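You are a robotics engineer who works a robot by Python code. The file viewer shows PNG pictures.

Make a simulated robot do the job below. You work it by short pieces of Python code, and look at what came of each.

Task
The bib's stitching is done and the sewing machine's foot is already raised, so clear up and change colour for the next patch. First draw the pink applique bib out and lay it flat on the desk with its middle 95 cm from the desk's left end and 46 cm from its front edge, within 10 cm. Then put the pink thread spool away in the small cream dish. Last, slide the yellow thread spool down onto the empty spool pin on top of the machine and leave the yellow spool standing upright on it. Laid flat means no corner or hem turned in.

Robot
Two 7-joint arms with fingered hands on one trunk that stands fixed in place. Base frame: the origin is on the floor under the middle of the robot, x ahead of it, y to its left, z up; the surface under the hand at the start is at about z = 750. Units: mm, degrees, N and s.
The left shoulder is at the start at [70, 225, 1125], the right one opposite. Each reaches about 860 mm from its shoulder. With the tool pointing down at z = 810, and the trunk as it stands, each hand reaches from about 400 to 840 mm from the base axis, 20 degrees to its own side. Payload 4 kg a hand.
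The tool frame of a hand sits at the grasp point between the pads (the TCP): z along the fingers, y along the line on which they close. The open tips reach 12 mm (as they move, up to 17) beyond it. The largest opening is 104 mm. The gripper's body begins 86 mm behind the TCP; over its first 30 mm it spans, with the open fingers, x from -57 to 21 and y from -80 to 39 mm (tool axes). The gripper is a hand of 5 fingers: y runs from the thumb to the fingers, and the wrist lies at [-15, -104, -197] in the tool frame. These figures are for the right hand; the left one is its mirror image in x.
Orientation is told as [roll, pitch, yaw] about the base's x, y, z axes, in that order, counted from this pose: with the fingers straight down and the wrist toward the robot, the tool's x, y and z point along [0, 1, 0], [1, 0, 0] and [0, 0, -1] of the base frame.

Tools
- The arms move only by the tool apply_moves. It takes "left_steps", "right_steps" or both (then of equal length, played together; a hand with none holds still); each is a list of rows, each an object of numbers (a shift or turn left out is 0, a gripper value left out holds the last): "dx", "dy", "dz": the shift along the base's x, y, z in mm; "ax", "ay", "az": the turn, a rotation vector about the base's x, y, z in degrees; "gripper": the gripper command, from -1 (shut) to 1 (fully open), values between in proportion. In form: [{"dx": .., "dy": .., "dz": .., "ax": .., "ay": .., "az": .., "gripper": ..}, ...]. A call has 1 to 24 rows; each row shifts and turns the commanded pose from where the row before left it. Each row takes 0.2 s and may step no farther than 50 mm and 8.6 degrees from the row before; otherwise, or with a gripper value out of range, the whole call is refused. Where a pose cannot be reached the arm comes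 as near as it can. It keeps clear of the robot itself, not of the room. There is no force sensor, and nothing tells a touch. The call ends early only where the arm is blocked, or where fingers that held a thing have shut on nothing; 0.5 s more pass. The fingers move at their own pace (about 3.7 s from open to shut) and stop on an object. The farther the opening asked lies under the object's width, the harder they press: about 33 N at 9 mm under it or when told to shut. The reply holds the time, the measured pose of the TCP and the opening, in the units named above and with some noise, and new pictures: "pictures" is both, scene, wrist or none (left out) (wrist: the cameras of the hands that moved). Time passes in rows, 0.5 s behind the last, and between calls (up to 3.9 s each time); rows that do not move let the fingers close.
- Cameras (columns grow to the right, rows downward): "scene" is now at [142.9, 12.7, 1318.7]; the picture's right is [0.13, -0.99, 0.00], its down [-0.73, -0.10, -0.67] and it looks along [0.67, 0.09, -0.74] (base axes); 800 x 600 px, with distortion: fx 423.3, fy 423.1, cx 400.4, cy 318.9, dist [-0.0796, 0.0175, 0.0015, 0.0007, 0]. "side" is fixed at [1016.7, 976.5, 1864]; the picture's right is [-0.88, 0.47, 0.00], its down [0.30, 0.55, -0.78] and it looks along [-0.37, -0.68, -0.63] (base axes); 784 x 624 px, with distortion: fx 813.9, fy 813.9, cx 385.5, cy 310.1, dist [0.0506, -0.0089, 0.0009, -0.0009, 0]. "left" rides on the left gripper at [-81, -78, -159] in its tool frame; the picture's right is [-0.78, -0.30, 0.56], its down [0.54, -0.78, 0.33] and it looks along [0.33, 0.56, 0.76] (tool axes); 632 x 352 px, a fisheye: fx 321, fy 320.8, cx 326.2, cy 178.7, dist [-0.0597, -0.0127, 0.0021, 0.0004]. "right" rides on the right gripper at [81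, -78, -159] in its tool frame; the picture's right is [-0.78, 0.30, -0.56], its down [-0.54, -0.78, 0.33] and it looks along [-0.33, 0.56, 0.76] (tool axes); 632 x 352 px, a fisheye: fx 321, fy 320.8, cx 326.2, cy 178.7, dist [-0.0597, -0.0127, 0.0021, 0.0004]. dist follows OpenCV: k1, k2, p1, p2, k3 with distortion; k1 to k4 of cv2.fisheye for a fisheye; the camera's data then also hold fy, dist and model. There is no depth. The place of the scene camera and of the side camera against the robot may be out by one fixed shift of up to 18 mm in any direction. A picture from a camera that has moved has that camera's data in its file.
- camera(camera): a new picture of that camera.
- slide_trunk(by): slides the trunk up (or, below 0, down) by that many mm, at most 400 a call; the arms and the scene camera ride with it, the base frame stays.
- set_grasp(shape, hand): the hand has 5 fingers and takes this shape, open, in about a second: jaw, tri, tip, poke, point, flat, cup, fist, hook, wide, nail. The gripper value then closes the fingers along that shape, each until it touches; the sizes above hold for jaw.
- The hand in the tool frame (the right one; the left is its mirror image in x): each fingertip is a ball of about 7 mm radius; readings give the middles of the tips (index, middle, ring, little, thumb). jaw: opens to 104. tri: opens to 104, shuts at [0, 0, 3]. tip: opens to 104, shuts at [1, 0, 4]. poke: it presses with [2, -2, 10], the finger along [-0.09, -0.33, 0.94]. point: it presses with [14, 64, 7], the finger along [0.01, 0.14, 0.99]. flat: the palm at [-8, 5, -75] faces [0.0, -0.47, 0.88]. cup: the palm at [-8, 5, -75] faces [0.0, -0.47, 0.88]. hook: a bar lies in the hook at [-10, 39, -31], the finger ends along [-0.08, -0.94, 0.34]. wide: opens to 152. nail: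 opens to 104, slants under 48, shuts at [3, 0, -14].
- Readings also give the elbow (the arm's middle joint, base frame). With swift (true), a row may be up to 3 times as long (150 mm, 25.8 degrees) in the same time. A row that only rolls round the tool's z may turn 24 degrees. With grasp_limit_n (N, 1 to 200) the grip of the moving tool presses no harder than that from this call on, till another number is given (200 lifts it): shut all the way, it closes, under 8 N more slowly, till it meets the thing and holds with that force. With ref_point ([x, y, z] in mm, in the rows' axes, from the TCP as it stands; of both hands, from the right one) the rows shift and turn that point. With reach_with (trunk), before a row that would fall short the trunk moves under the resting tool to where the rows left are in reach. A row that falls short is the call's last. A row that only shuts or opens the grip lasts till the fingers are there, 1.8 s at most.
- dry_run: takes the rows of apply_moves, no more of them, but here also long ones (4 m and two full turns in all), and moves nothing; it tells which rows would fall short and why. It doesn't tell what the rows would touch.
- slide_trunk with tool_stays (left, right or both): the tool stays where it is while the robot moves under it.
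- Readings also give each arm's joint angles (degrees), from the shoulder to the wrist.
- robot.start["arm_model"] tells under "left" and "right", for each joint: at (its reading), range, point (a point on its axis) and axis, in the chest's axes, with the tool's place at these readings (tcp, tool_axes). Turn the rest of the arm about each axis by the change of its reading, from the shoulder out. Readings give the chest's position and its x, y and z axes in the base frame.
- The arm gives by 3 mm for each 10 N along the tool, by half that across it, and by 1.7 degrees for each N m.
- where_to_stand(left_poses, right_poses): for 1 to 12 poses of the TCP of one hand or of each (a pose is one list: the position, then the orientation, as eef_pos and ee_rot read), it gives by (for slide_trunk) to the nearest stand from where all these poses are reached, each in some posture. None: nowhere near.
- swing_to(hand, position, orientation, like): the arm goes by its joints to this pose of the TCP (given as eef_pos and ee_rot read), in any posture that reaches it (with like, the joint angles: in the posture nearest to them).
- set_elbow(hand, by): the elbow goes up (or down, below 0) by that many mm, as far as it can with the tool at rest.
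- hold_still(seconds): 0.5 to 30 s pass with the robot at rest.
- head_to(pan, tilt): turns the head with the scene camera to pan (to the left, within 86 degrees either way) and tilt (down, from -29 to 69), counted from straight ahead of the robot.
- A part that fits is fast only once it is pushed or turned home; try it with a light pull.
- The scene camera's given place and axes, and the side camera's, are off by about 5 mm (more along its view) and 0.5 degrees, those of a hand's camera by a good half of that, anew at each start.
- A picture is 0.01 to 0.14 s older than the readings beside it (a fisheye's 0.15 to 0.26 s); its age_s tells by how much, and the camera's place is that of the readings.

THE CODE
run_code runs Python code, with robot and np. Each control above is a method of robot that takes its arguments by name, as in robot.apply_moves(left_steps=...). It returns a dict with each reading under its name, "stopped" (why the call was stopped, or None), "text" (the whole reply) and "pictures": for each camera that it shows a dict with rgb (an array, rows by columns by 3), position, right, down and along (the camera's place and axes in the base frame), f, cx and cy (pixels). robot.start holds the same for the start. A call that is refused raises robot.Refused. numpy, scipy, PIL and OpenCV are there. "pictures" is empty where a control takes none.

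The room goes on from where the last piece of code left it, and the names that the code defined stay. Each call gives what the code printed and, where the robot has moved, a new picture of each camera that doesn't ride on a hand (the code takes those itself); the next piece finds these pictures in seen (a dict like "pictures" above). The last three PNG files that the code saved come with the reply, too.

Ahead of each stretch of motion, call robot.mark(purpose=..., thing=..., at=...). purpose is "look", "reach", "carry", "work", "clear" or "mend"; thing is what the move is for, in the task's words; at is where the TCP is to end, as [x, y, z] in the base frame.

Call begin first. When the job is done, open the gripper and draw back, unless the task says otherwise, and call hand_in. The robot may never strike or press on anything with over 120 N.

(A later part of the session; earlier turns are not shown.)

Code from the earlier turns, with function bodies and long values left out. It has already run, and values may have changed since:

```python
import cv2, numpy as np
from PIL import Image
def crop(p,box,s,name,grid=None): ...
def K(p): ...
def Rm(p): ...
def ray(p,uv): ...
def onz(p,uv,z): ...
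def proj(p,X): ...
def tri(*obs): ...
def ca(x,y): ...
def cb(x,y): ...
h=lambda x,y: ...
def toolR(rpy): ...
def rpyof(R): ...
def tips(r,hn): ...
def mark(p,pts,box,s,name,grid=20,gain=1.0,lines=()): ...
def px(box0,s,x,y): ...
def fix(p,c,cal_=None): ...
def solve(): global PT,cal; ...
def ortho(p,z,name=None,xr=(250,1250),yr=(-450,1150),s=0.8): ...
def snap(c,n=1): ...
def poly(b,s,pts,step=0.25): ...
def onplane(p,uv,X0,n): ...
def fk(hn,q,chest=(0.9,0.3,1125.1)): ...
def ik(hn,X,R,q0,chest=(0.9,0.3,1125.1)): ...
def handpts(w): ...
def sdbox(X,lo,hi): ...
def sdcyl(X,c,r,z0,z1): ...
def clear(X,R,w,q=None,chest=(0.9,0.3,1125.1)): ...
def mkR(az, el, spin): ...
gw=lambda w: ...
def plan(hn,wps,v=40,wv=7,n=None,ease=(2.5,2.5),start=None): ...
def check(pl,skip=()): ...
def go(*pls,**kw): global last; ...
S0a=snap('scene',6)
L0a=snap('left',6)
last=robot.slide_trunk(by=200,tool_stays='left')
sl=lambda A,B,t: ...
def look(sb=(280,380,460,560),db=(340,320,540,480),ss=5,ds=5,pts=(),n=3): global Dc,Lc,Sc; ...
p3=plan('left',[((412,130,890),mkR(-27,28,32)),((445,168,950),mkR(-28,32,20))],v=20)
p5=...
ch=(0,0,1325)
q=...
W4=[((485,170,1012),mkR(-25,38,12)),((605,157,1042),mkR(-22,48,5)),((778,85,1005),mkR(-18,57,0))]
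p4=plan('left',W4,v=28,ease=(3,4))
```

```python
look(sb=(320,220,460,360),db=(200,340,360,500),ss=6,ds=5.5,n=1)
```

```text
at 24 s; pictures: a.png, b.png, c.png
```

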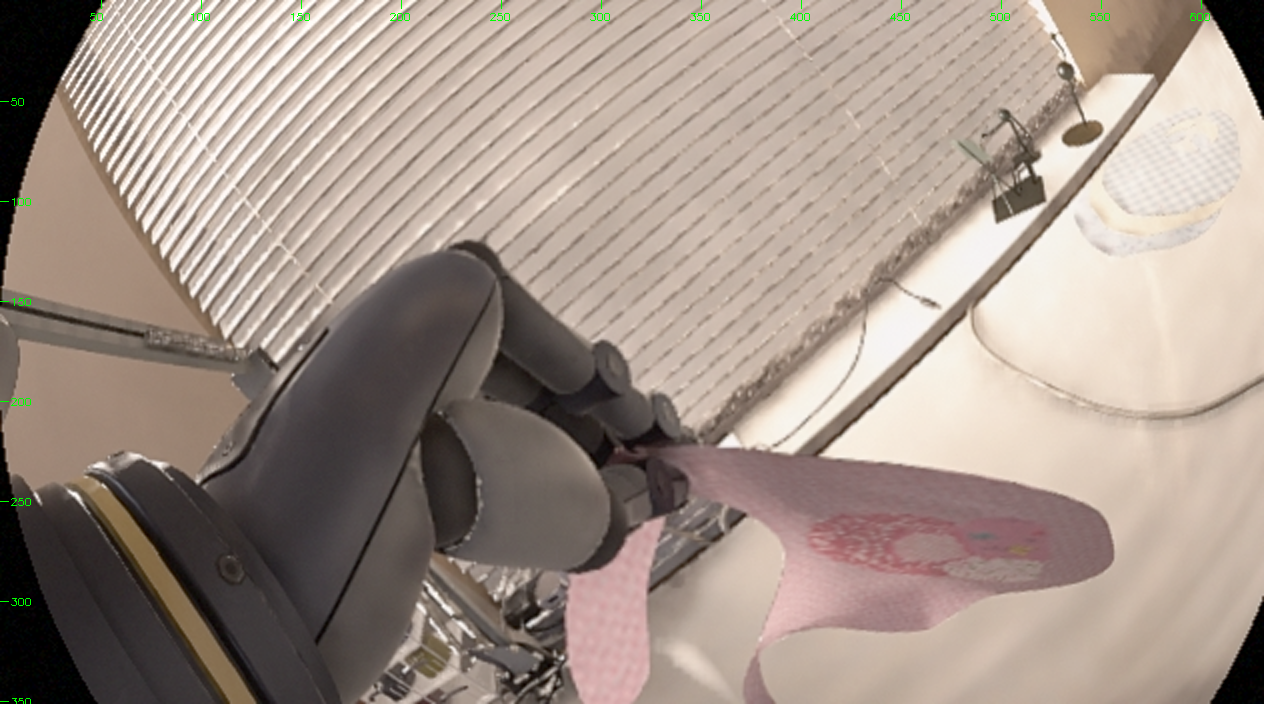

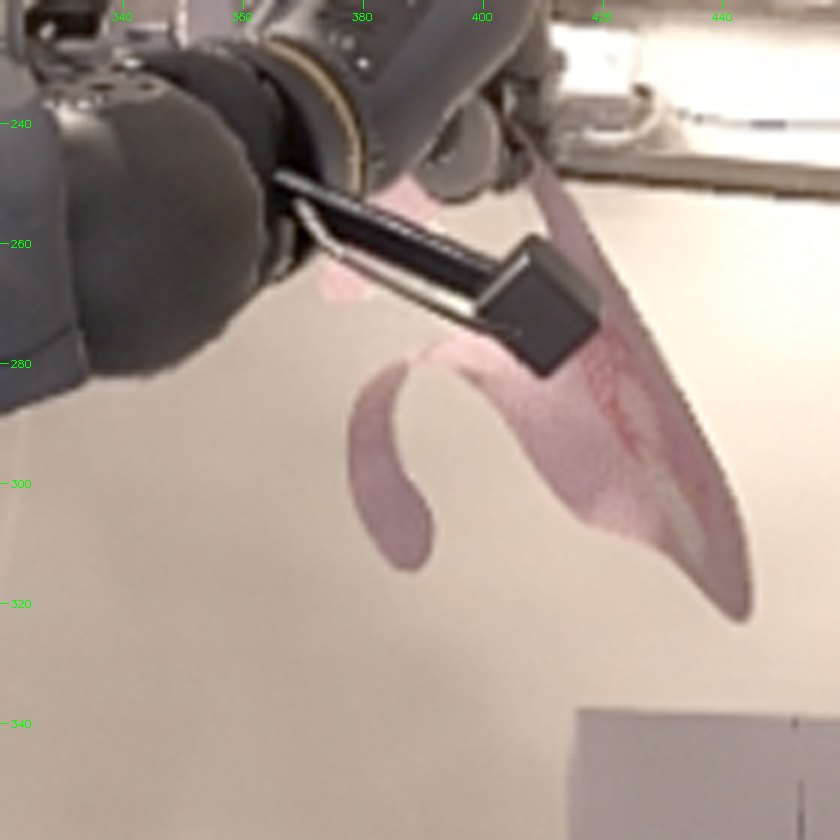

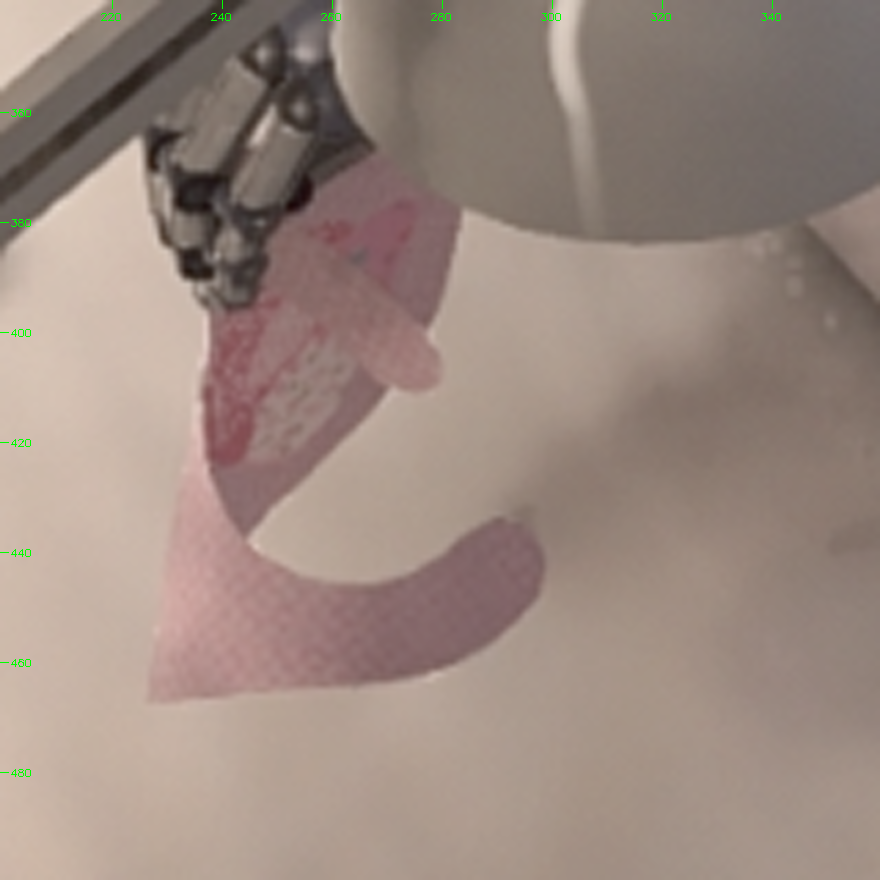

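```python
import time,os,scipy.sparse as sp
from scipy.spatial import Delaunay
L4,S4,D4=fix(Lc,'left'),fix(Sc,'scene'),fix(Dc,'side')
print('tip',tri((S4,px((320,220),6,412,570)),(D4,px((200,340),5.5,515,520)))),os.cpu_count())
o=np.array([(523,610),(520,590),(508,565),(490,545),(470,534),(445,530),(420,533),(395,543),(360,558),(335,574),(320,591),(317,602),(324,609),(337,606),(345,590),(358,580),(374,578),(392,584),(404,597),(408,612),(404,630),(392,642),(375,647),(357,642),(345,630),(338,618),(324,617),(317,624),(321,636),(335,650),(360,665),(395,682),(420,692),(445,696),(470,690),(492,675),(510,650),(520,630),(523,610)],float)
o=np.c_[612.5-o[:,1],374-o[:,0]]/.8*.92   # (across, toward neck), origin at hole centre
d=np.r_[0,np.cumsum(np.linalg.norm(np.diff(o,axis=0),axis=1))];t=np.linspace(0,d[-1],int(d[-1]/13),endpoint=False)
bd=np.c_[np.interp(t,d,o[:,0]),np.interp(t,d,o[:,1])];cont=bd.astype(np.float32).reshape(-1,1,2)
hh=14;gr=np.array([(i*hh+(j%2)*hh/2,j*hh*.866) for i in range(-10,11) for j in range(-17,8)])
V=np.r_[bd,[g for g in gr if cv2.pointPolygonTest(cont,tuple(map(float,g)),True)>7.5]]
for it in range(8):
    F=Delaunay(V).simplices;F=np.array([f for f in F if cv2.pointPolygonTest(cont,tuple(map(float,V[f].mean(0))),True)>.8])
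    for i in range(len(bd),len(V)): V[i]=V[np.setdiff1d(F[(F==i).any(1)],[i])].mean(0)
cr=lambda a,b:a[...,0]*b[...,1]-a[...,1]*b[...,0]
ar=cr(V[F[:,1]]-V[F[:,0]],V[F[:,2]]-V[F[:,0]])/2;F[ar<0]=F[ar<0][:,::-1];ar=abs(ar)
NV=len(V);M=np.bincount(F.ravel(),np.repeat(ar/3,3),NV);M=.5*M+.5*M.mean()
ed={}
for f in F:
    for k in range(3): ed.setdefault(tuple(sorted((f[k],f[(k+1)%3]))),[]).append(f[(k+2)%3])
E=np.array(list(ed));L_0=np.linalg.norm(V[E[:,0]]-V[E[:,1]],axis=1)
Q=np.zeros((NV,NV));cot=lambda a,b:a@b/abs(cr(a,b))
for (i,j),op in ed.items():
    if len(op)==2:
        k,l=op;e0=V[j]-V[i];c1,c2,c3,c4=cot(e0,V[k]-V[i]),cot(e0,V[l]-V[i]),cot(-e0,V[k]-V[j]),cot(-e0,V[l]-V[j])
        Kv=np.array([c3+c4,c1+c2,-c1-c3,-c2-c4]);A=(abs(cr(e0,V[k]-V[i]))+abs(cr(e0,V[l]-V[i])))/2
        Q[np.ix_([i,j,k,l],[i,j,k,l])]+=np.outer(Kv,Kv)/A
Qm=sp.csr_matrix(Q/M[:,None]);Dm=sp.csr_matrix((np.r_[np.ones(len(E)),-np.ones(len(E))],(np.r_[:len(E),:len(E)],E.T.ravel())));DT=sp.csr_matrix(sp.diags(1/M)@Dm.T)
g0=np.array([-52,-1.]);gi=np.argsort(np.linalg.norm(V-g0,axis=1))[:3]
def local(ang):
    c,s=np.cos(np.radians(ang)),np.sin(np.radians(ang));r=V-g0
    return np.c_[s*r[:,0]+c*r[:,1],np.zeros(NV),c*r[:,0]-s*r[:,1]+3]
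def sim(x,Xs,Rs,ls,mus,loc,damp=1.5,hold=True,dt=2.5e-4,v=None,T=.2):
    B=len(ls);x=x.copy();v=np.zeros_like(x) if v is None else v.copy();kb=9810*np.array(ls,float)**3;mus=np.array(mus);n=int(T/dt);H=[]
    for r in range(len(Xs)-1):
        a0=(Xs[r]+loc[gi]@Rs[r].T)[:,:,None];a1=(Xs[r+1]+loc[gi]@Rs[r+1].T)[:,:,None]
        for k in range(n):
            xf=x.reshape(NV,-1);e=(Dm@xf).reshape(-1,3,B);ln=np.sqrt((e*e).sum(1))
            f=e*(3e8*(L_0[:,None]/ln-1))[:,None]
            a=(DT@f.reshape(len(E),-1)).reshape(NV,3,B)-(Qm@xf).reshape(NV,3,B)*kb;a[:,2]-=9810
            v=v*(1-damp*dt)+a*dt
            j=np.maximum(0,(752-x[:,2])/dt-v[:,2]);v[:,2]+=j
            v[:,:2]*=np.maximum(0,1-mus*j/(np.hypot(v[:,0],v[:,1])+1e-9))[:,None]
            x+=v*dt
            if hold: x[gi]=a0+(a1-a0)*(k+1)/n;v[gi]=0
        H.append(x.copy())
    return x,v,H
def draw(x,fn,im):
    nrm=np.cross(x[F[:,1]]-x[F[:,0]],x[F[:,2]]-x[F[:,0]]);nrm/=np.linalg.norm(nrm,axis=1)[:,None]
    uv,dep,vd=fn(x)
    for i in np.argsort(-dep[F].mean(1)):
        s=-nrm[i]@vd;c=np.array((255,150,170) if s>0 else (90,130,255))*(.45+.55*abs(s))
        cv2.fillConvexPoly(im,uv[F[i]].round().astype(np.int32),c.tolist())
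    return im
def camview(x,p,box,s):
    im=cv2.resize(p['rgb'][box[1]:box[3],box[0]:box[2]],None,fx=s,fy=s)
    return cv2.addWeighted(im,.4,draw(x,lambda x:((proj(p,x)-box[:2])*s,(x-p['position'])@p['along'],(x.mean(0)-p['position'])/np.linalg.norm(x.mean(0)-p['position'])),im.copy()),.6,0)
Xh,Rh=np.array(last['left_eef_pos']),toolR(last['left_ee_rot']);ls=[25,32,40,50];rowsI=[];hang={}
t0=time.time()
for ang in(5,30):
    loc=local(ang);x=np.repeat((Xh+loc@Rh.T)[:,:,None],4,2)
    x,v,H=sim(x,[Xh]*11,[Rh]*11,ls,[.5]*4,loc,damp=7);hang[ang]=x
    print(ang,x[:,2].min(0),time.time()-t0,NV)
    rowsI.append(np.hstack([camview(x[:,:,b],S4,(310,210,470,370),1.75) for b in range(4)]));rowsI.append(np.hstack([camview(x[:,:,b],D4,(200,340,360,500),1.75) for b in range(4)]))
Image.fromarray(np.vstack(rowsI)).save('a.png')
```

```text
Traceback (most recent call last):
  File "code20", line 5
    print('tip',tri((S4,px((320,220),6,412,570)),(D4,px((200,340),5.5,515,520)))),os.cpu_count())
                                                                                                ^
SyntaxError: unmatched ')'
at 24 s; pictures: none, as the robot has not moved
```

```python
import time,scipy.sparse as sp
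from scipy.spatial import Delaunay
L4,S4,D4=fix(Lc,'left'),fix(Sc,'scene'),fix(Dc,'side')
print('tip',tri((S4,px((320,220),6,412,570)),(D4,px((200,340),5.5,515,520))))
o=np.array([(523,610),(520,590),(508,565),(490,545),(470,534),(445,530),(420,533),(395,543),(360,558),(335,574),(320,591),(317,602),(324,609),(337,606),(345,590),(358,580),(374,578),(392,584),(404,597),(408,612),(404,630),(392,642),(375,647),(357,642),(345,630),(338,618),(324,617),(317,624),(321,636),(335,650),(360,665),(395,682),(420,692),(445,696),(470,690),(492,675),(510,650),(520,630),(523,610)],float)
o=np.c_[612.5-o[:,1],374-o[:,0]]/.8*.92   # (across, toward neck), origin at hole centre
d=np.r_[0,np.cumsum(np.linalg.norm(np.diff(o,axis=0),axis=1))];t=np.linspace(0,d[-1],int(d[-1]/13),endpoint=False)
bd=np.c_[np.interp(t,d,o[:,0]),np.interp(t,d,o[:,1])];cont=bd.astype(np.float32).reshape(-1,1,2)
hh=14;gr=np.array([(i*hh+(j%2)*hh/2,j*hh*.866) for i in range(-10,11) for j in range(-17,8)])
V=np.r_[bd,[g for g in gr if cv2.pointPolygonTest(cont,tuple(map(float,g)),True)>7.5]]
for it in range(8):
    F=Delaunay(V).simplices;F=np.array([f for f in F if cv2.pointPolygonTest(cont,tuple(map(float,V[f].mean(0))),True)>.8])
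    for i in range(len(bd),len(V)): V[i]=V[np.setdiff1d(F[(F==i).any(1)],[i])].mean(0)
cr=lambda a,b:a[...,0]*b[...,1]-a[...,1]*b[...,0]
ar=cr(V[F[:,1]]-V[F[:,0]],V[F[:,2]]-V[F[:,0]])/2;F[ar<0]=F[ar<0][:,::-1];ar=abs(ar)
NV=len(V);M=np.bincount(F.ravel(),np.repeat(ar/3,3),NV);M=.5*M+.5*M.mean()
ed={}
for f in F:
    for k in range(3): ed.setdefault(tuple(sorted((f[k],f[(k+1)%3]))),[]).append(f[(k+2)%3])
E=np.array(list(ed));L_0=np.linalg.norm(V[E[:,0]]-V[E[:,1]],axis=1)
Q=np.zeros((NV,NV));cot=lambda a,b:a@b/abs(cr(a,b))
for (i,j),op in ed.items():
    if len(op)==2:
        k,l=op;e0=V[j]-V[i];c1,c2,c3,c4=cot(e0,V[k]-V[i]),cot(e0,V[l]-V[i]),cot(-e0,V[k]-V[j]),cot(-e0,V[l]-V[j])
        Kv=np.array([c3+c4,c1+c2,-c1-c3,-c2-c4]);A=(abs(cr(e0,V[k]-V[i]))+abs(cr(e0,V[l]-V[i])))/2
        Q[np.ix_([i,j,k,l],[i,j,k,l])]+=np.outer(Kv,Kv)/A
Qm=sp.csr_matrix(Q/M[:,None]);Dm=sp.csr_matrix((np.r_[np.ones(len(E)),-np.ones(len(E))],(np.r_[:len(E),:len(E)],E.T.ravel())));DT=sp.csr_matrix(sp.diags(1/M)@Dm.T)
g0=np.array([-52,-1.]);gi=np.argsort(np.linalg.norm(V-g0,axis=1))[:3]
def local(ang):
    c,s=np.cos(np.radians(ang)),np.sin(np.radians(ang));r=V-g0
    return np.c_[s*r[:,0]+c*r[:,1],np.zeros(NV),c*r[:,0]-s*r[:,1]+3]
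def sim(x,Xs,Rs,ls,mus,loc,damp=1.5,hold=True,dt=2.5e-4,v=None,T=.2):
    B=len(ls);x=x.copy();v=np.zeros_like(x) if v is None else v.copy();kb=9810*np.array(ls,float)**3;mus=np.array(mus);n=int(T/dt);H=[]
    for r in range(len(Xs)-1):
        a0=(Xs[r]+loc[gi]@Rs[r].T)[:,:,None];a1=(Xs[r+1]+loc[gi]@Rs[r+1].T)[:,:,None]
        for k in range(n):
            xf=x.reshape(NV,-1);e=(Dm@xf).reshape(-1,3,B);ln=np.sqrt((e*e).sum(1))
            f=e*(6e8*(L_0[:,None]/ln-1))[:,None]
            a=(DT@f.reshape(len(E),-1)).reshape(NV,3,B)-(Qm@xf).reshape(NV,3,B)*kb;a[:,2]-=9810
            v=v*(1-damp*dt)+a*dt
            j=np.maximum(0,(752-x[:,2])/dt-v[:,2]);v[:,2]+=j
            v[:,:2]*=np.maximum(0,1-mus*j/(np.hypot(v[:,0],v[:,1])+1e-9))[:,None]
            x+=v*dt
            if hold: x[gi]=a0+(a1-a0)*(k+1)/n;v[gi]=0
        H.append(x.copy())
    return x,v,H
def draw(x,fn,im):
    nrm=np.cross(x[F[:,1]]-x[F[:,0]],x[F[:,2]]-x[F[:,0]]);nrm/=np.linalg.norm(nrm,axis=1)[:,None]
    uv,dep,vd=fn(x)
    for i in np.argsort(-dep[F].mean(1)):
        s=-nrm[i]@vd;c=np.array((255,150,170) if s>0 else (90,130,255))*(.45+.55*abs(s))
        cv2.fillConvexPoly(im,uv[F[i]].round().astype(np.int32),c.tolist())
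    return im
def camview(x,p,box,s):
    im=cv2.resize(p['rgb'][box[1]:box[3],box[0]:box[2]],None,fx=s,fy=s)
    vd=x.mean(0)-p['position'];vd/=np.linalg.norm(vd)
    fn=lambda x:((proj(p,x)-box[:2])*s,(x-p['position'])@p['along'],vd)
    return cv2.addWeighted(im,.4,draw(x,fn,im.copy()),.6,0)
Xh,Rh=np.array(last['left_eef_pos']),toolR(last['left_ee_rot']);ls=[25,32,40,50];rowsI=[];hang={}
t0=time.time()
for ang in(5,30):
    loc=local(ang);x=np.repeat((Xh+loc@Rh.T)[:,:,None],4,2)
    x,v,H=sim(x,[Xh]*11,[Rh]*11,ls,[.5]*4,loc,damp=7);hang[ang]=x
    print(ang,x[:,2].min(0),time.time()-t0,NV)
    rowsI.append(np.hstack([camview(x[:,:,b],S4,(310,210,470,370),1.75) for b in range(4)]));rowsI.append(np.hstack([camview(x[:,:,b],D4,(200,340,360,500),1.75) for b in range(4)]))
Image.fromarray(np.vstack(rowsI)).save('a.png')
```

```text
tip (array([712.2, 111.1, 876.4]), [0.8, 0.8])
5 [830.71 828.93 828.61 829.44] 1.421194076538086 201
30 [826.28 824.77 824.26 823.83] 3.046354055404663 201
at 24 s; pictures: a.png
```

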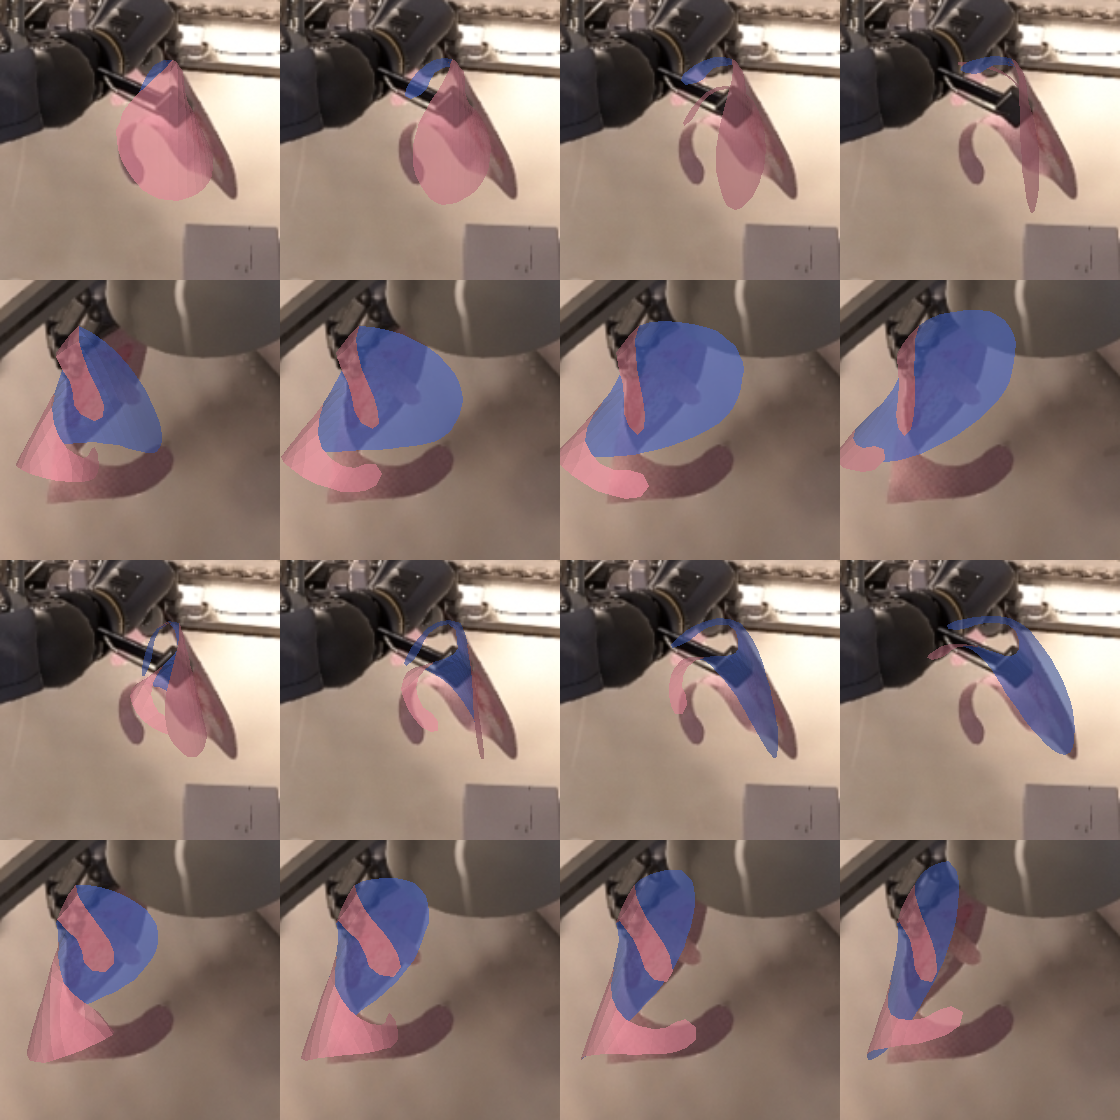

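```python
ls=[32,38,44]*3;mus=[.3]*3+[.6]*3+[1.]*3;rng=np.random.default_rng(0)
for ang in(15,30):
    loc=local(ang);x=np.repeat((Xh+loc@Rh.T)[:,:,None],9,2)
    hang[ang]=sim(x,[Xh]*11,[Rh]*11,ls,mus,loc,damp=7)[0]
def top(x,s=.55):
    im=np.full((200,200,3),235,np.uint8);draw(x,lambda x:(np.c_[(110-x[:,1])*s+100,(765-x[:,0])*s+100],-x[:,2],np.array([0,0,-1.])),im);cv2.circle(im,(100,100),3,(0,150,0),-1);return im
def nz(x):
    n=np.cross(x[F[:,1]]-x[F[:,0]],x[F[:,2]]-x[F[:,0]],axis=1);return n[:,2]/np.linalg.norm(n,axis=1)
def trial(W,v=22,show=4):
    pl=plan('left',W,v=v);out=[]
    for ang in(15,30):
        x=hang[ang];om=rng.normal(size=(3,9))*np.array([1,1,3])[:,None]
        v0=np.cross(om[None],x-Xh[:,None],axis=1)
        x,vv,H=sim(x,list(pl['X'])+[pl['X'][-1]]*2,list(pl['R'])+[pl['R'][-1]]*2,ls,mus,local(ang),v=v0,damp=.7)
        x2,_,_=sim(x,[Xh]*5,[Rh]*5,ls,mus,local(ang),hold=False,damp=10)
        c=(x2*M[:,None,None]).sum(0)/M.sum()
        print('  ang',ang,'flipped',(nz(x2)<.5).mean(0).round(2),'c',c[:2].mean(1),'sd',c[:2].std(1))
    idx=np.linspace(3,len(H)-1,5).astype(int)
    return np.hstack([top(H[i][:,:,show]) for i in idx]+[top(x2[:,:,show])])
C={'left':[((780,80,935),mkR(-18,58,0)),((765,140,850),mkR(-15,60,0)),((745,205,778),mkR(-12,60,0))],
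'diag':[((785,80,935),mkR(-18,58,0)),((750,125,850),mkR(-15,60,0)),((705,175,778),mkR(-12,60,0))],
'back':[((790,95,935),mkR(-18,58,0)),((735,120,850),mkR(-20,60,0)),((680,150,778),mkR(-20,60,0))],
'leftyaw':[((780,80,935),mkR(-20,58,0)),((765,140,850),mkR(-28,56,0)),((745,200,778),mkR(-35,55,0))]}
ims=[]
for k,W in C.items():
    print(k);ims.append(trial(W))
Image.fromarray(np.vstack(ims)).save('a.png')
```

```text
left
  ang 15 flipped [0.   0.   0.   0.   0.   0.   0.05 0.   0.  ] c [760.54 127.22] sd [3.84 1.49]
  ang 30 flipped [0.   0.   1.   0.04 0.   0.   0.   0.   0.  ] c [763.39 139.35] sd [20.71 15.73]
diag
  ang 15 flipped [0.   0.   1.   0.04 0.   0.   0.05 0.64 0.  ] c [739.22 113.35] sd [ 8.11 19.38]
  ang 30 flipped [0.   0.   0.   0.   0.   0.   0.05 0.   0.  ] c [753.22 111.5 ] sd [3.17 2.76]
back
  ang 15 flipped [0.   0.   0.   0.   0.   0.   0.   0.21 0.  ] c [731.2  101.66] sd [21.75 36.05]
  ang 30 flipped [0.   0.15 1.   0.   0.   0.   0.06 0.   0.  ] c [731.78 103.41] sd [ 9.22 18.94]
leftyaw
  ang 15 flipped [0.   0.   1.   0.   0.   0.   0.07 0.   0.  ] c [754.44 128.58] sd [ 6.32 19.51]
  ang 30 flipped [0.   0.   0.   0.   0.   0.   0.07 0.   0.  ] c [770.16 123.19] sd [4.05 2.28]
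at 24 s; pictures: a.png
```

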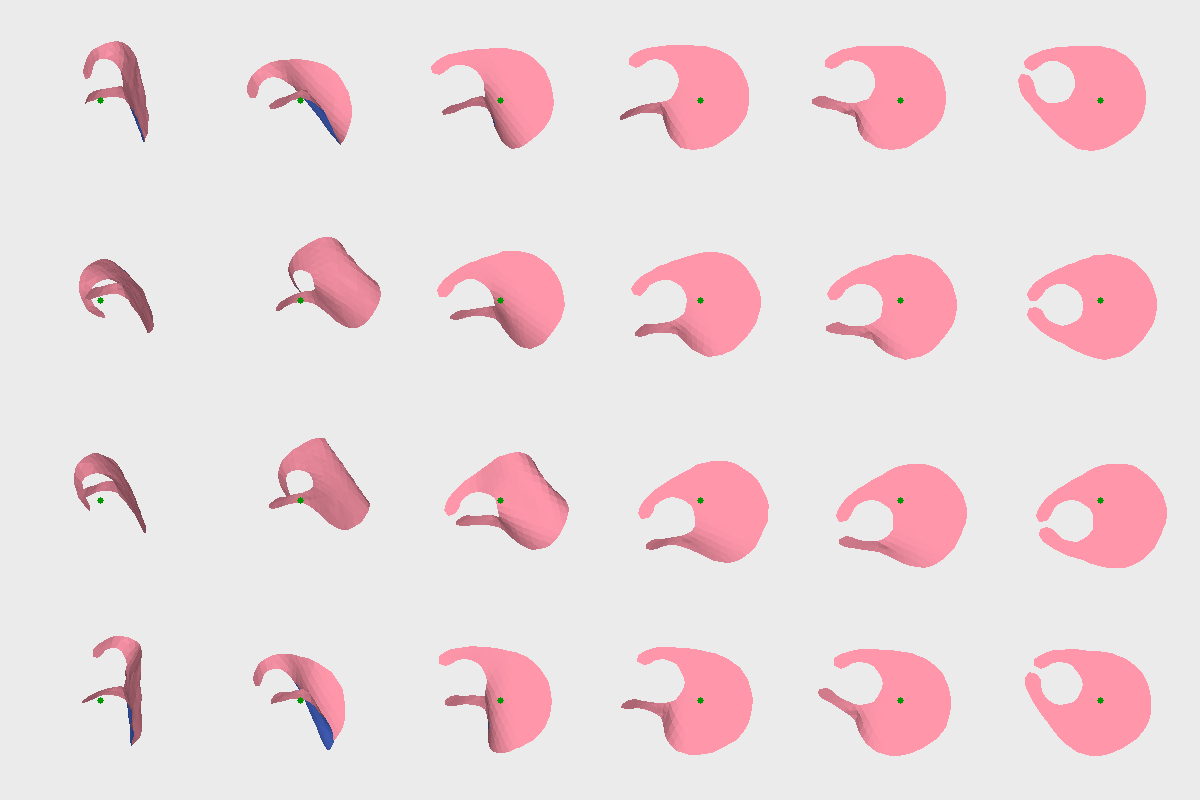

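```python
W5=[((784,78,950),mkR(-18,58,0)),((768,113,900),mkR(-18,58,0)),((742,157,830),mkR(-17,60,0)),((722,185,778),mkR(-16,62,0))]
Image.fromarray(np.vstack([trial(W5,v=18),trial(W5,v=18)])).save('a.png')
p5=plan('left',W5,v=18);check(p5)
q=np.array(last['left_joint angles'])
for X,R in list(zip(p5['X'],p5['R']))[::3]:
    q,e=ik('left',X,R,q,ch);print(X.round(),q.round(),{k:v for k,v in clear(X,R,0,q,ch).items() if v<70})
print(robot.dry_run(left_steps=p5['rows'])['text'])
```

```text
ang 15 flipped [0. 0. 1. 0. 0. 0. 0. 0. 0.] c [742.04 123.43] sd [ 7.39 15.96]
  ang 30 flipped [0. 0. 0. 0. 0. 0. 0. 0. 0.] c [755.29 124.69] sd [ 6.46 10.1 ]
  ang 15 flipped [0.   0.   0.   0.   0.   0.   0.   0.   0.04] c [744.32 125.7 ] sd [ 3.85 17.94]
  ang 30 flipped [0.   0.   0.   0.   0.   0.   0.03 0.   0.  ] c [756.17 124.  ] sd [ 5.13 11.2 ]
18 rows; max 18.8 0.6 {'bed': (55, 17), 'head': (55, 7), 'desk': (13, 18), 'pink': (102, 18), 'yel': (39, 18), 'dish': (101, 18), 'lamp': (100, 0), 'stand': (151, 18)}
[ 778.   85. 1005.] [ 65.  23. -84.  61.   0. -21.  78.] {'head': 67}
[783.  79. 973.] [ 62.  18. -82.  53.  -5. -17.  79.] {'head': 60}
[780.  88. 928.] [ 56.  15. -74.  45. -14. -12.  81.] {'head': 56}
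[764. 121. 888.] [ 48.  16. -63.  43. -23.  -6.  79.] {'head': 56}
[748. 147. 846.] [ 43.  14. -51.  38. -29.  -0.  73.] {'head': 64}
[732. 172. 804.] [ 40.  10. -38.  29. -31.   8.  61.] {'bed': 62, 'desk': 38, 'yel': 64}
[722. 185. 778.] [ 41.   6. -29.  17. -29.  14.  50.] {'bed': 55, 'desk': 13, 'yel': 39}
every row is in reach
left fingertips at the last pose, as now bent (base frame): [[727.0, 174.0, 778.0], [727.0, 194.0, 776.0], [729.0, 210.0, 779.0], [730.0, 225.0, 791.0], [720.0, 184.0, 776.0]]
at 28 s; pictures: scene, side, a.png
```

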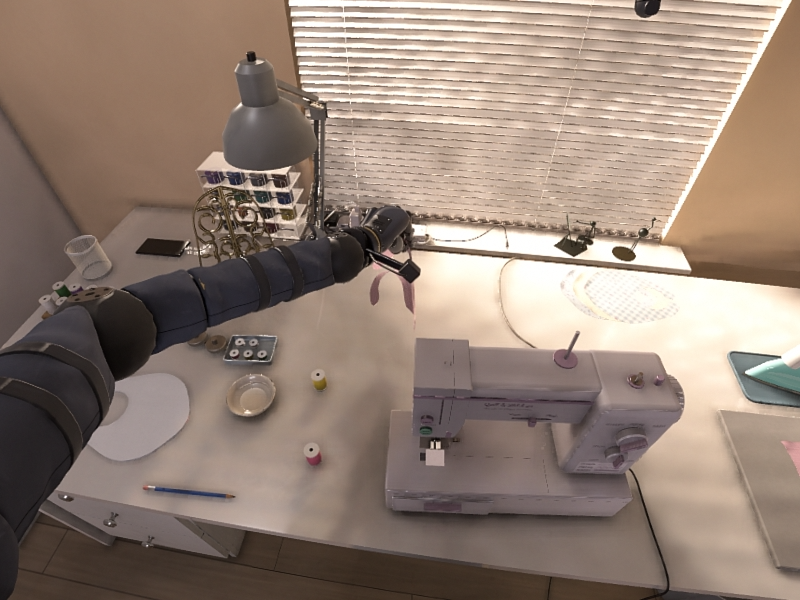

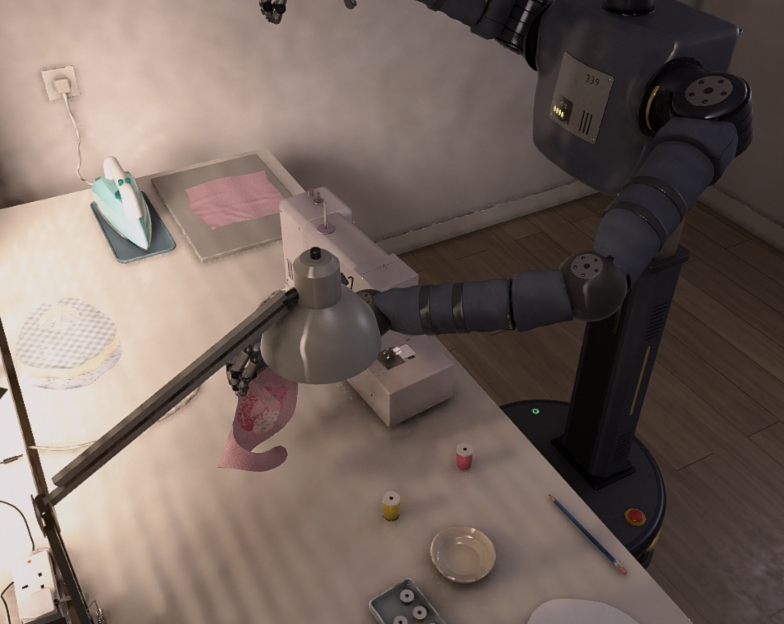

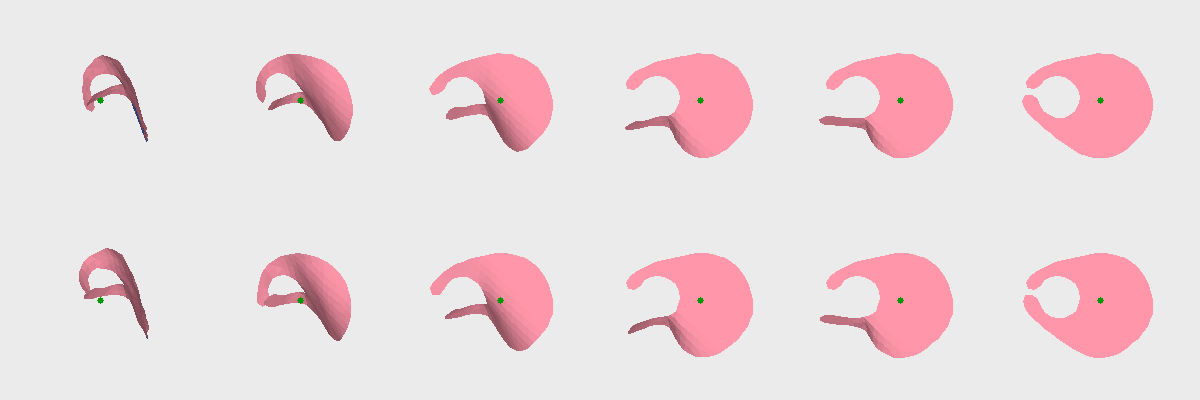

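```python
W5=[((784,76,952),mkR(-18,58,0)),((769,112,900),mkR(-18,58,0)),((743,156,830),mkR(-17,59,0)),((722,184,778),mkR(-16,60,0))]
p5=plan('left',W5,v=18)
robot.mark(purpose='carry',thing='pink applique bib',at=[722,184,778])
go(p5);print(last['left_fingertips'])
look(sb=(290,240,470,400),db=(190,380,380,550),ss=5,ds=5,n=1)
```

```text
left cmd [722. 184. 778.] [  0. -30. -16.] 
  is [721.7, 181.7, 779.1] [0.0, -30.4, -16.3] w 0.1 q [39.2, 5.3, -19.4, 18.9, -36.3, 16.8, 48.6] elbow [292.9, 249.1, 1081.3]
stopped None t 31.8 chest [0.6, -0.3, 1324.0]
[[-7.1, 7.2, 4.9], [11.6, -0.9, 3.6], [27.4, 0.4, 0.2], [42.2, 2.3, -11.8], [0.3, 0.6, 0.9]]
at 32 s; pictures: scene, side, a.png, b.png, c.png
```

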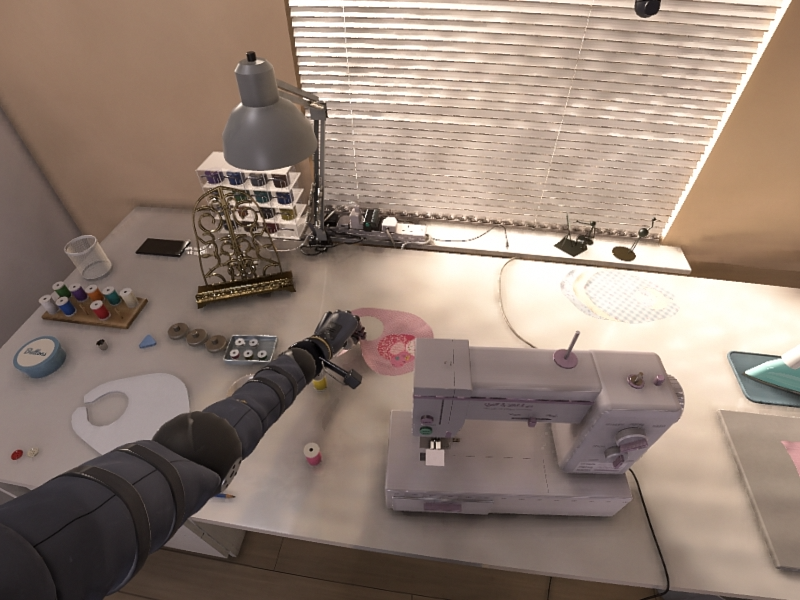

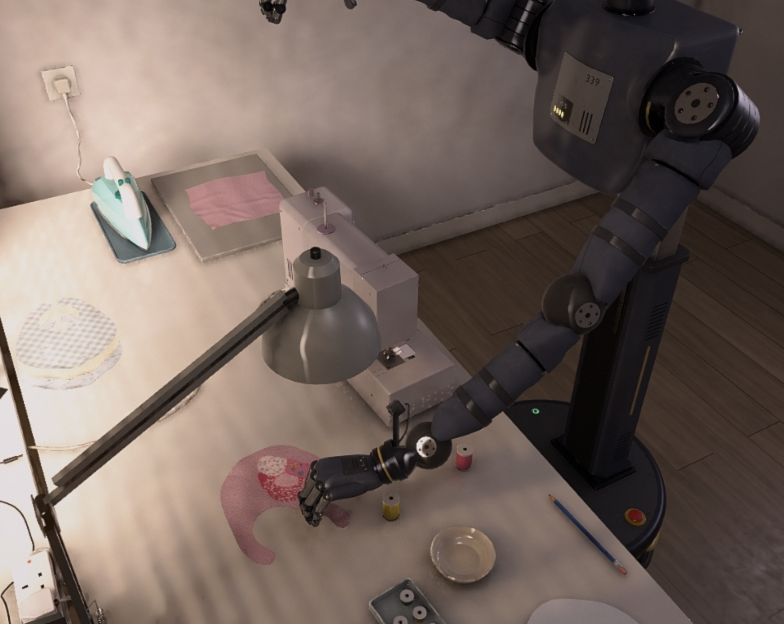

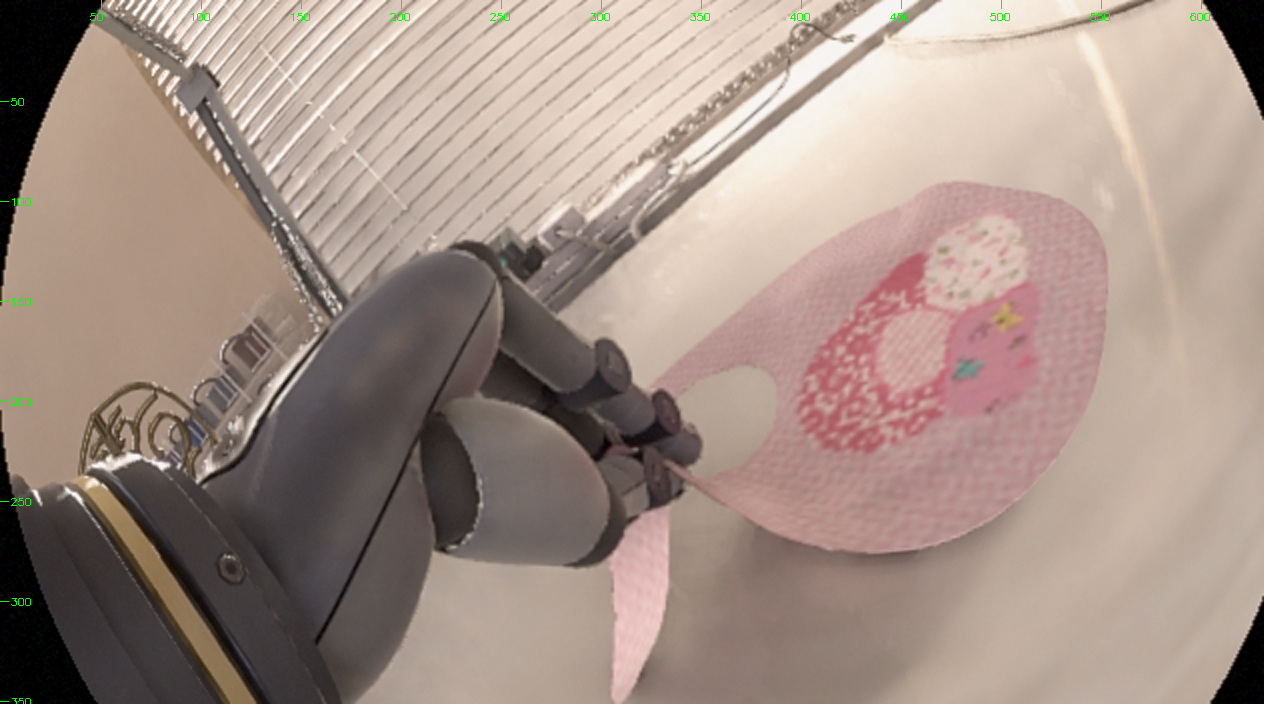

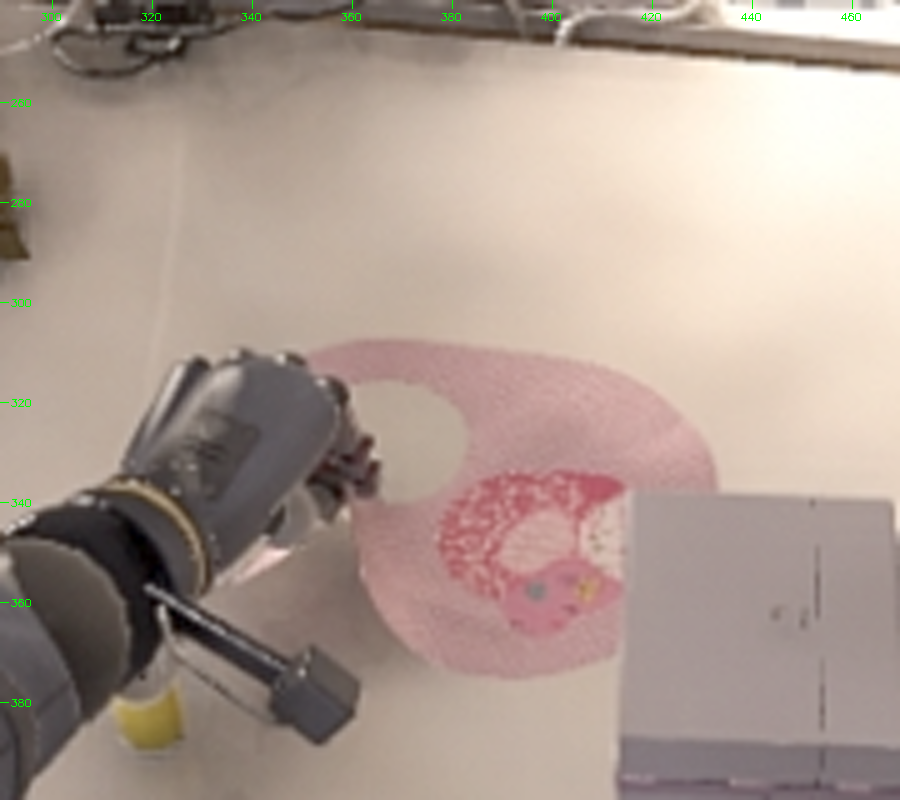

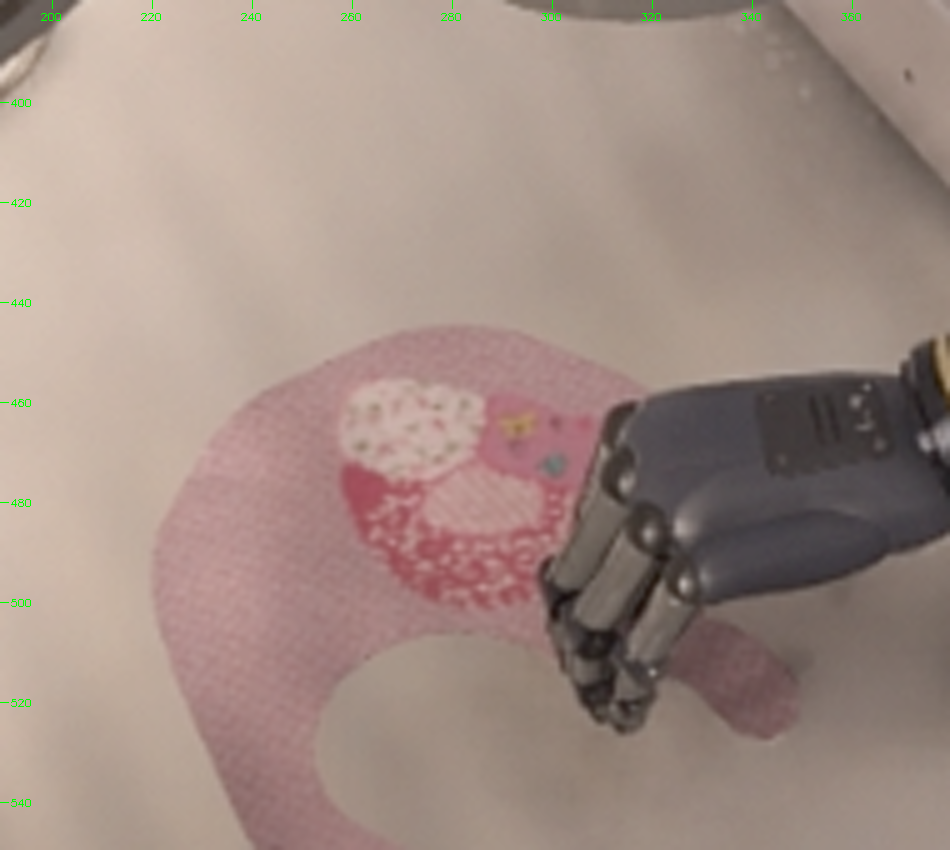

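```python
R6=mkR(-16,60,0)
pa=plan('left',[((720,185,782),R6,gw(30))],n=5,ease=(0,0))
for r in pa['rows']: r['gripper']=gw(30)
pb=plan('left',[((700,190,792),mkR(-16,63,0),gw(40)),((655,198,845),mkR(-14,72,0),gw(52))],v=18,start=pa['end'])
def join(a,b): return dict(hn=a['hn'],rows=a['rows']+b['rows'],X=np.r_[a['X'],b['X'][1:]],R=np.r_[a['R'],b['R'][1:]],g=np.r_[a['g'],b['g'][1:]],end=b['end'])
p6=join(pa,pb);check(p6)
robot.mark(purpose='clear',thing='pink applique bib',at=[655,198,845])
go(p6);print(last['left_fingertips'])
Lc=snap('left',2);Sc=snap('scene',2);Dc=snap('side',2)
mark(fix(Lc,'left'),[],(0,0,632,352),2,'a.png',gain=1.2,grid=50)
ortho(fix(Dc,'side'),752,'b.png',(560,950),(-80,330),2);ortho(fix(Sc,'scene'),752,'c.png',(560,950),(-80,330),2)
```

```text
13 rows; max 17.2 2.2 {'bed': (52, 0), 'head': (83, 13), 'desk': (9, 5), 'pink': (95, 0), 'yel': (33, 10), 'dish': (96, 0), 'lamp': (211, 13), 'stand': (153, 0)}
left cmd [655. 198. 845.] [ -0. -18. -14.] 
  is [653.9, 196.4, 846.6] [-0.3, -18.2, -14.0] w 51.3 q [52.4, 37.7, -88.7, 72.3, -2.3, -23.1, 82.9] elbow [287.5, 410.1, 1161.4]
stopped None t 35.5 chest [-1.4, -1.1, 1325.6]
[[-6.0, 32.9, 3.7], [10.7, 33.0, 4.2], [28.1, 32.5, 0.1], [42.9, 34.6, -11.2], [0.5, -34.6, 2.7]]
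at 36 s; pictures: scene, side, a.png, b.png, c.png
```

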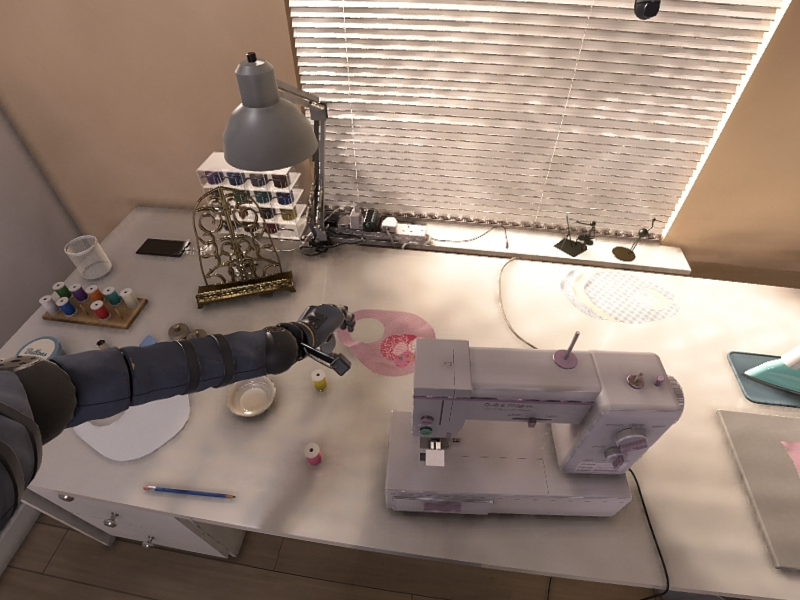

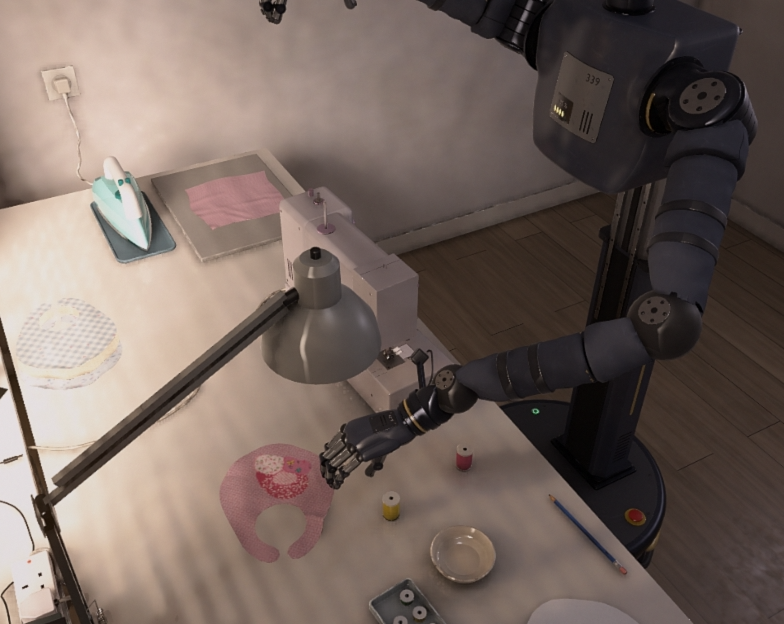

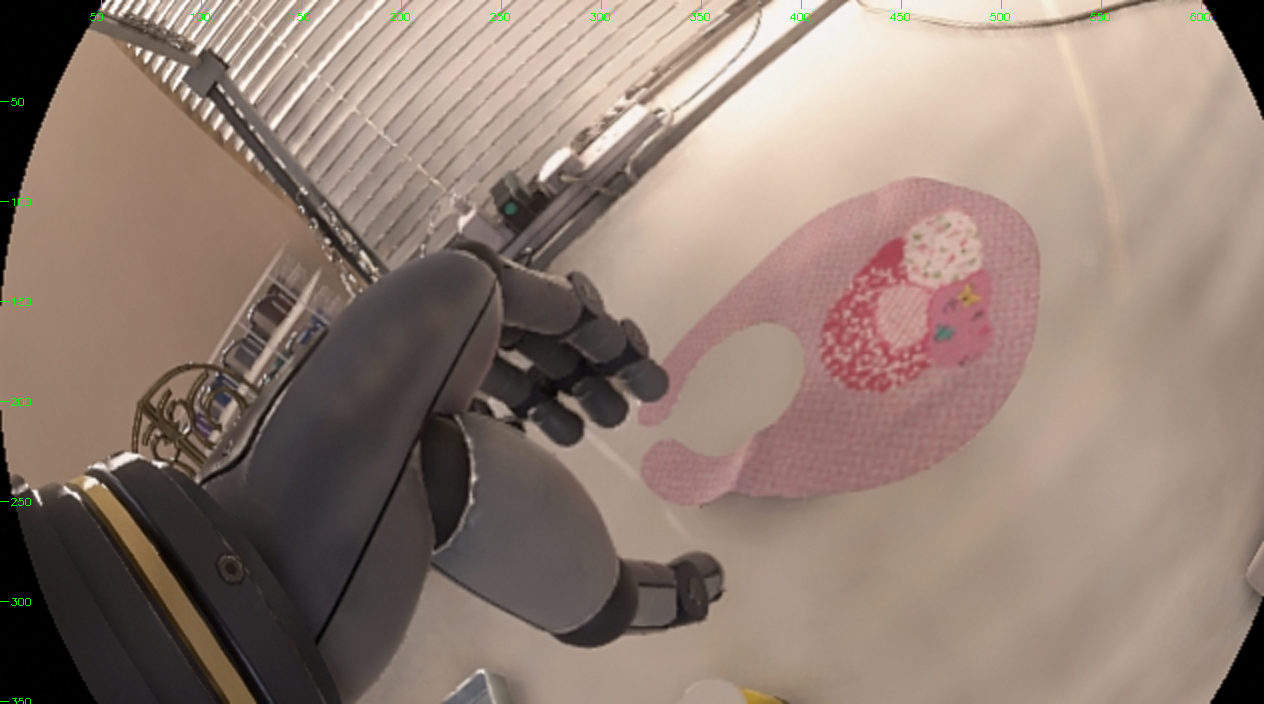

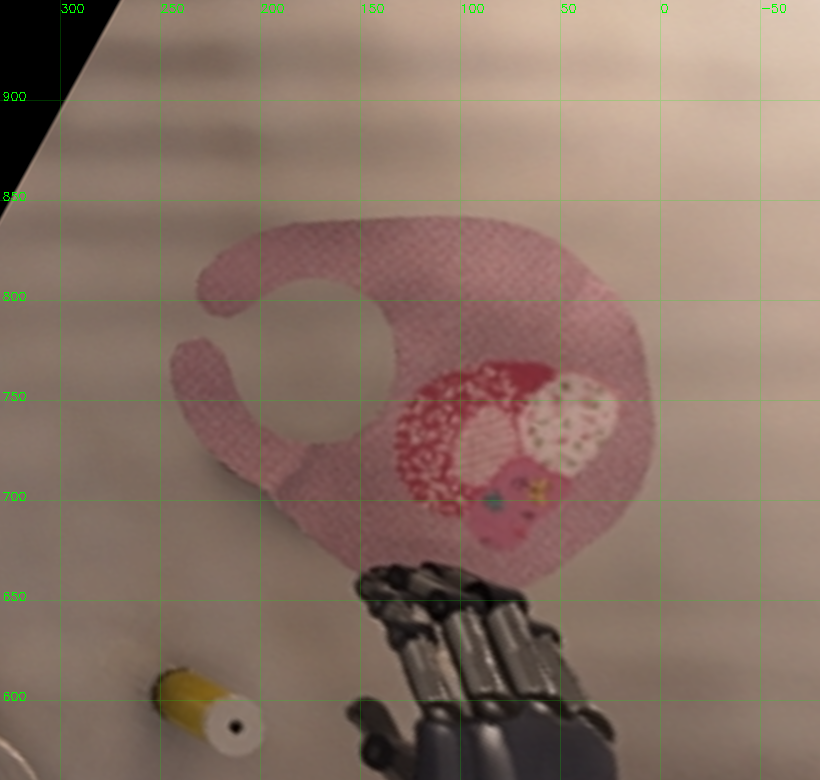

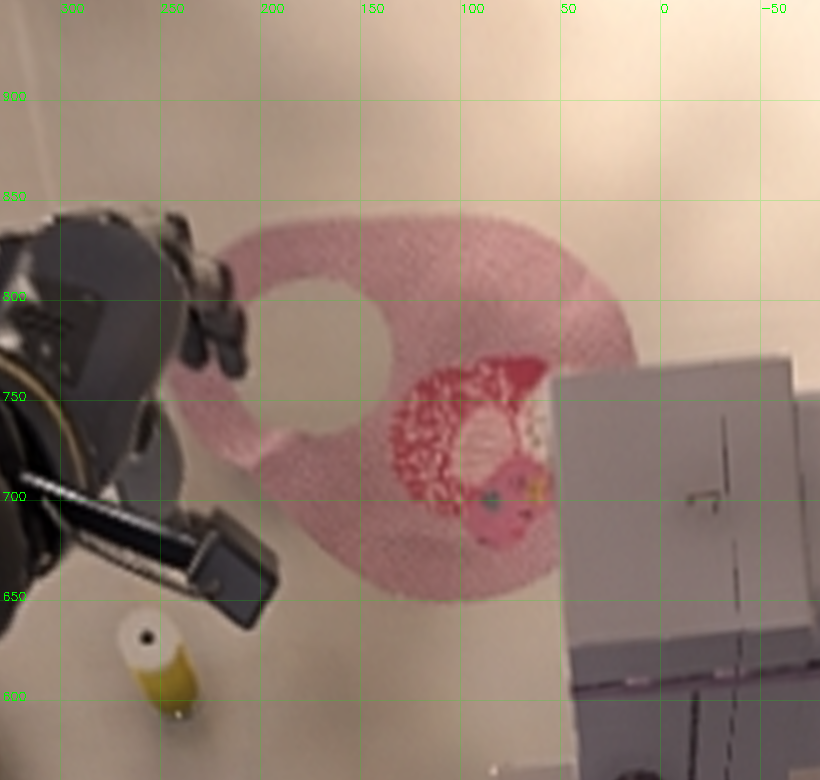

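```python
L5=snap('left',4);S5=snap('scene',5);D5=snap('side',5)
L5f,S5f,D5f=fix(L5,'left'),fix(S5,'scene'),fix(D5,'side')
ims=[]
for z in(752,756,760,764):
    ims.append(np.vstack([ortho(p,z,None,(680,790),(150,260),2.6) for p in(L5f,S5f,D5f)]))
Image.fromarray(np.hstack(ims)).save('a.png')
ims=[]
for z in(755,772):
    ims.append(np.hstack([ortho(p,z,None,(470,630),(295,455),2) for p in(fix(L0a,'left'),fix(S0a,'scene'),S5f,D5f)]))
Image.fromarray(np.vstack(ims)).save('b.png')
ims=[]
for c in((442,210),(603,241)):
    ims.append(np.hstack([ortho(p,794.6,None,(c[0]-25,c[0]+25),(c[1]-25,c[1]+25),6) for p in(fix(L0a,'left'),fix(S0a,'scene'),S5f,D5f)]))
Image.fromarray(np.vstack(ims)).save('c.png')
```

```text
at 36 s; pictures: a.png, b.png, c.png
```

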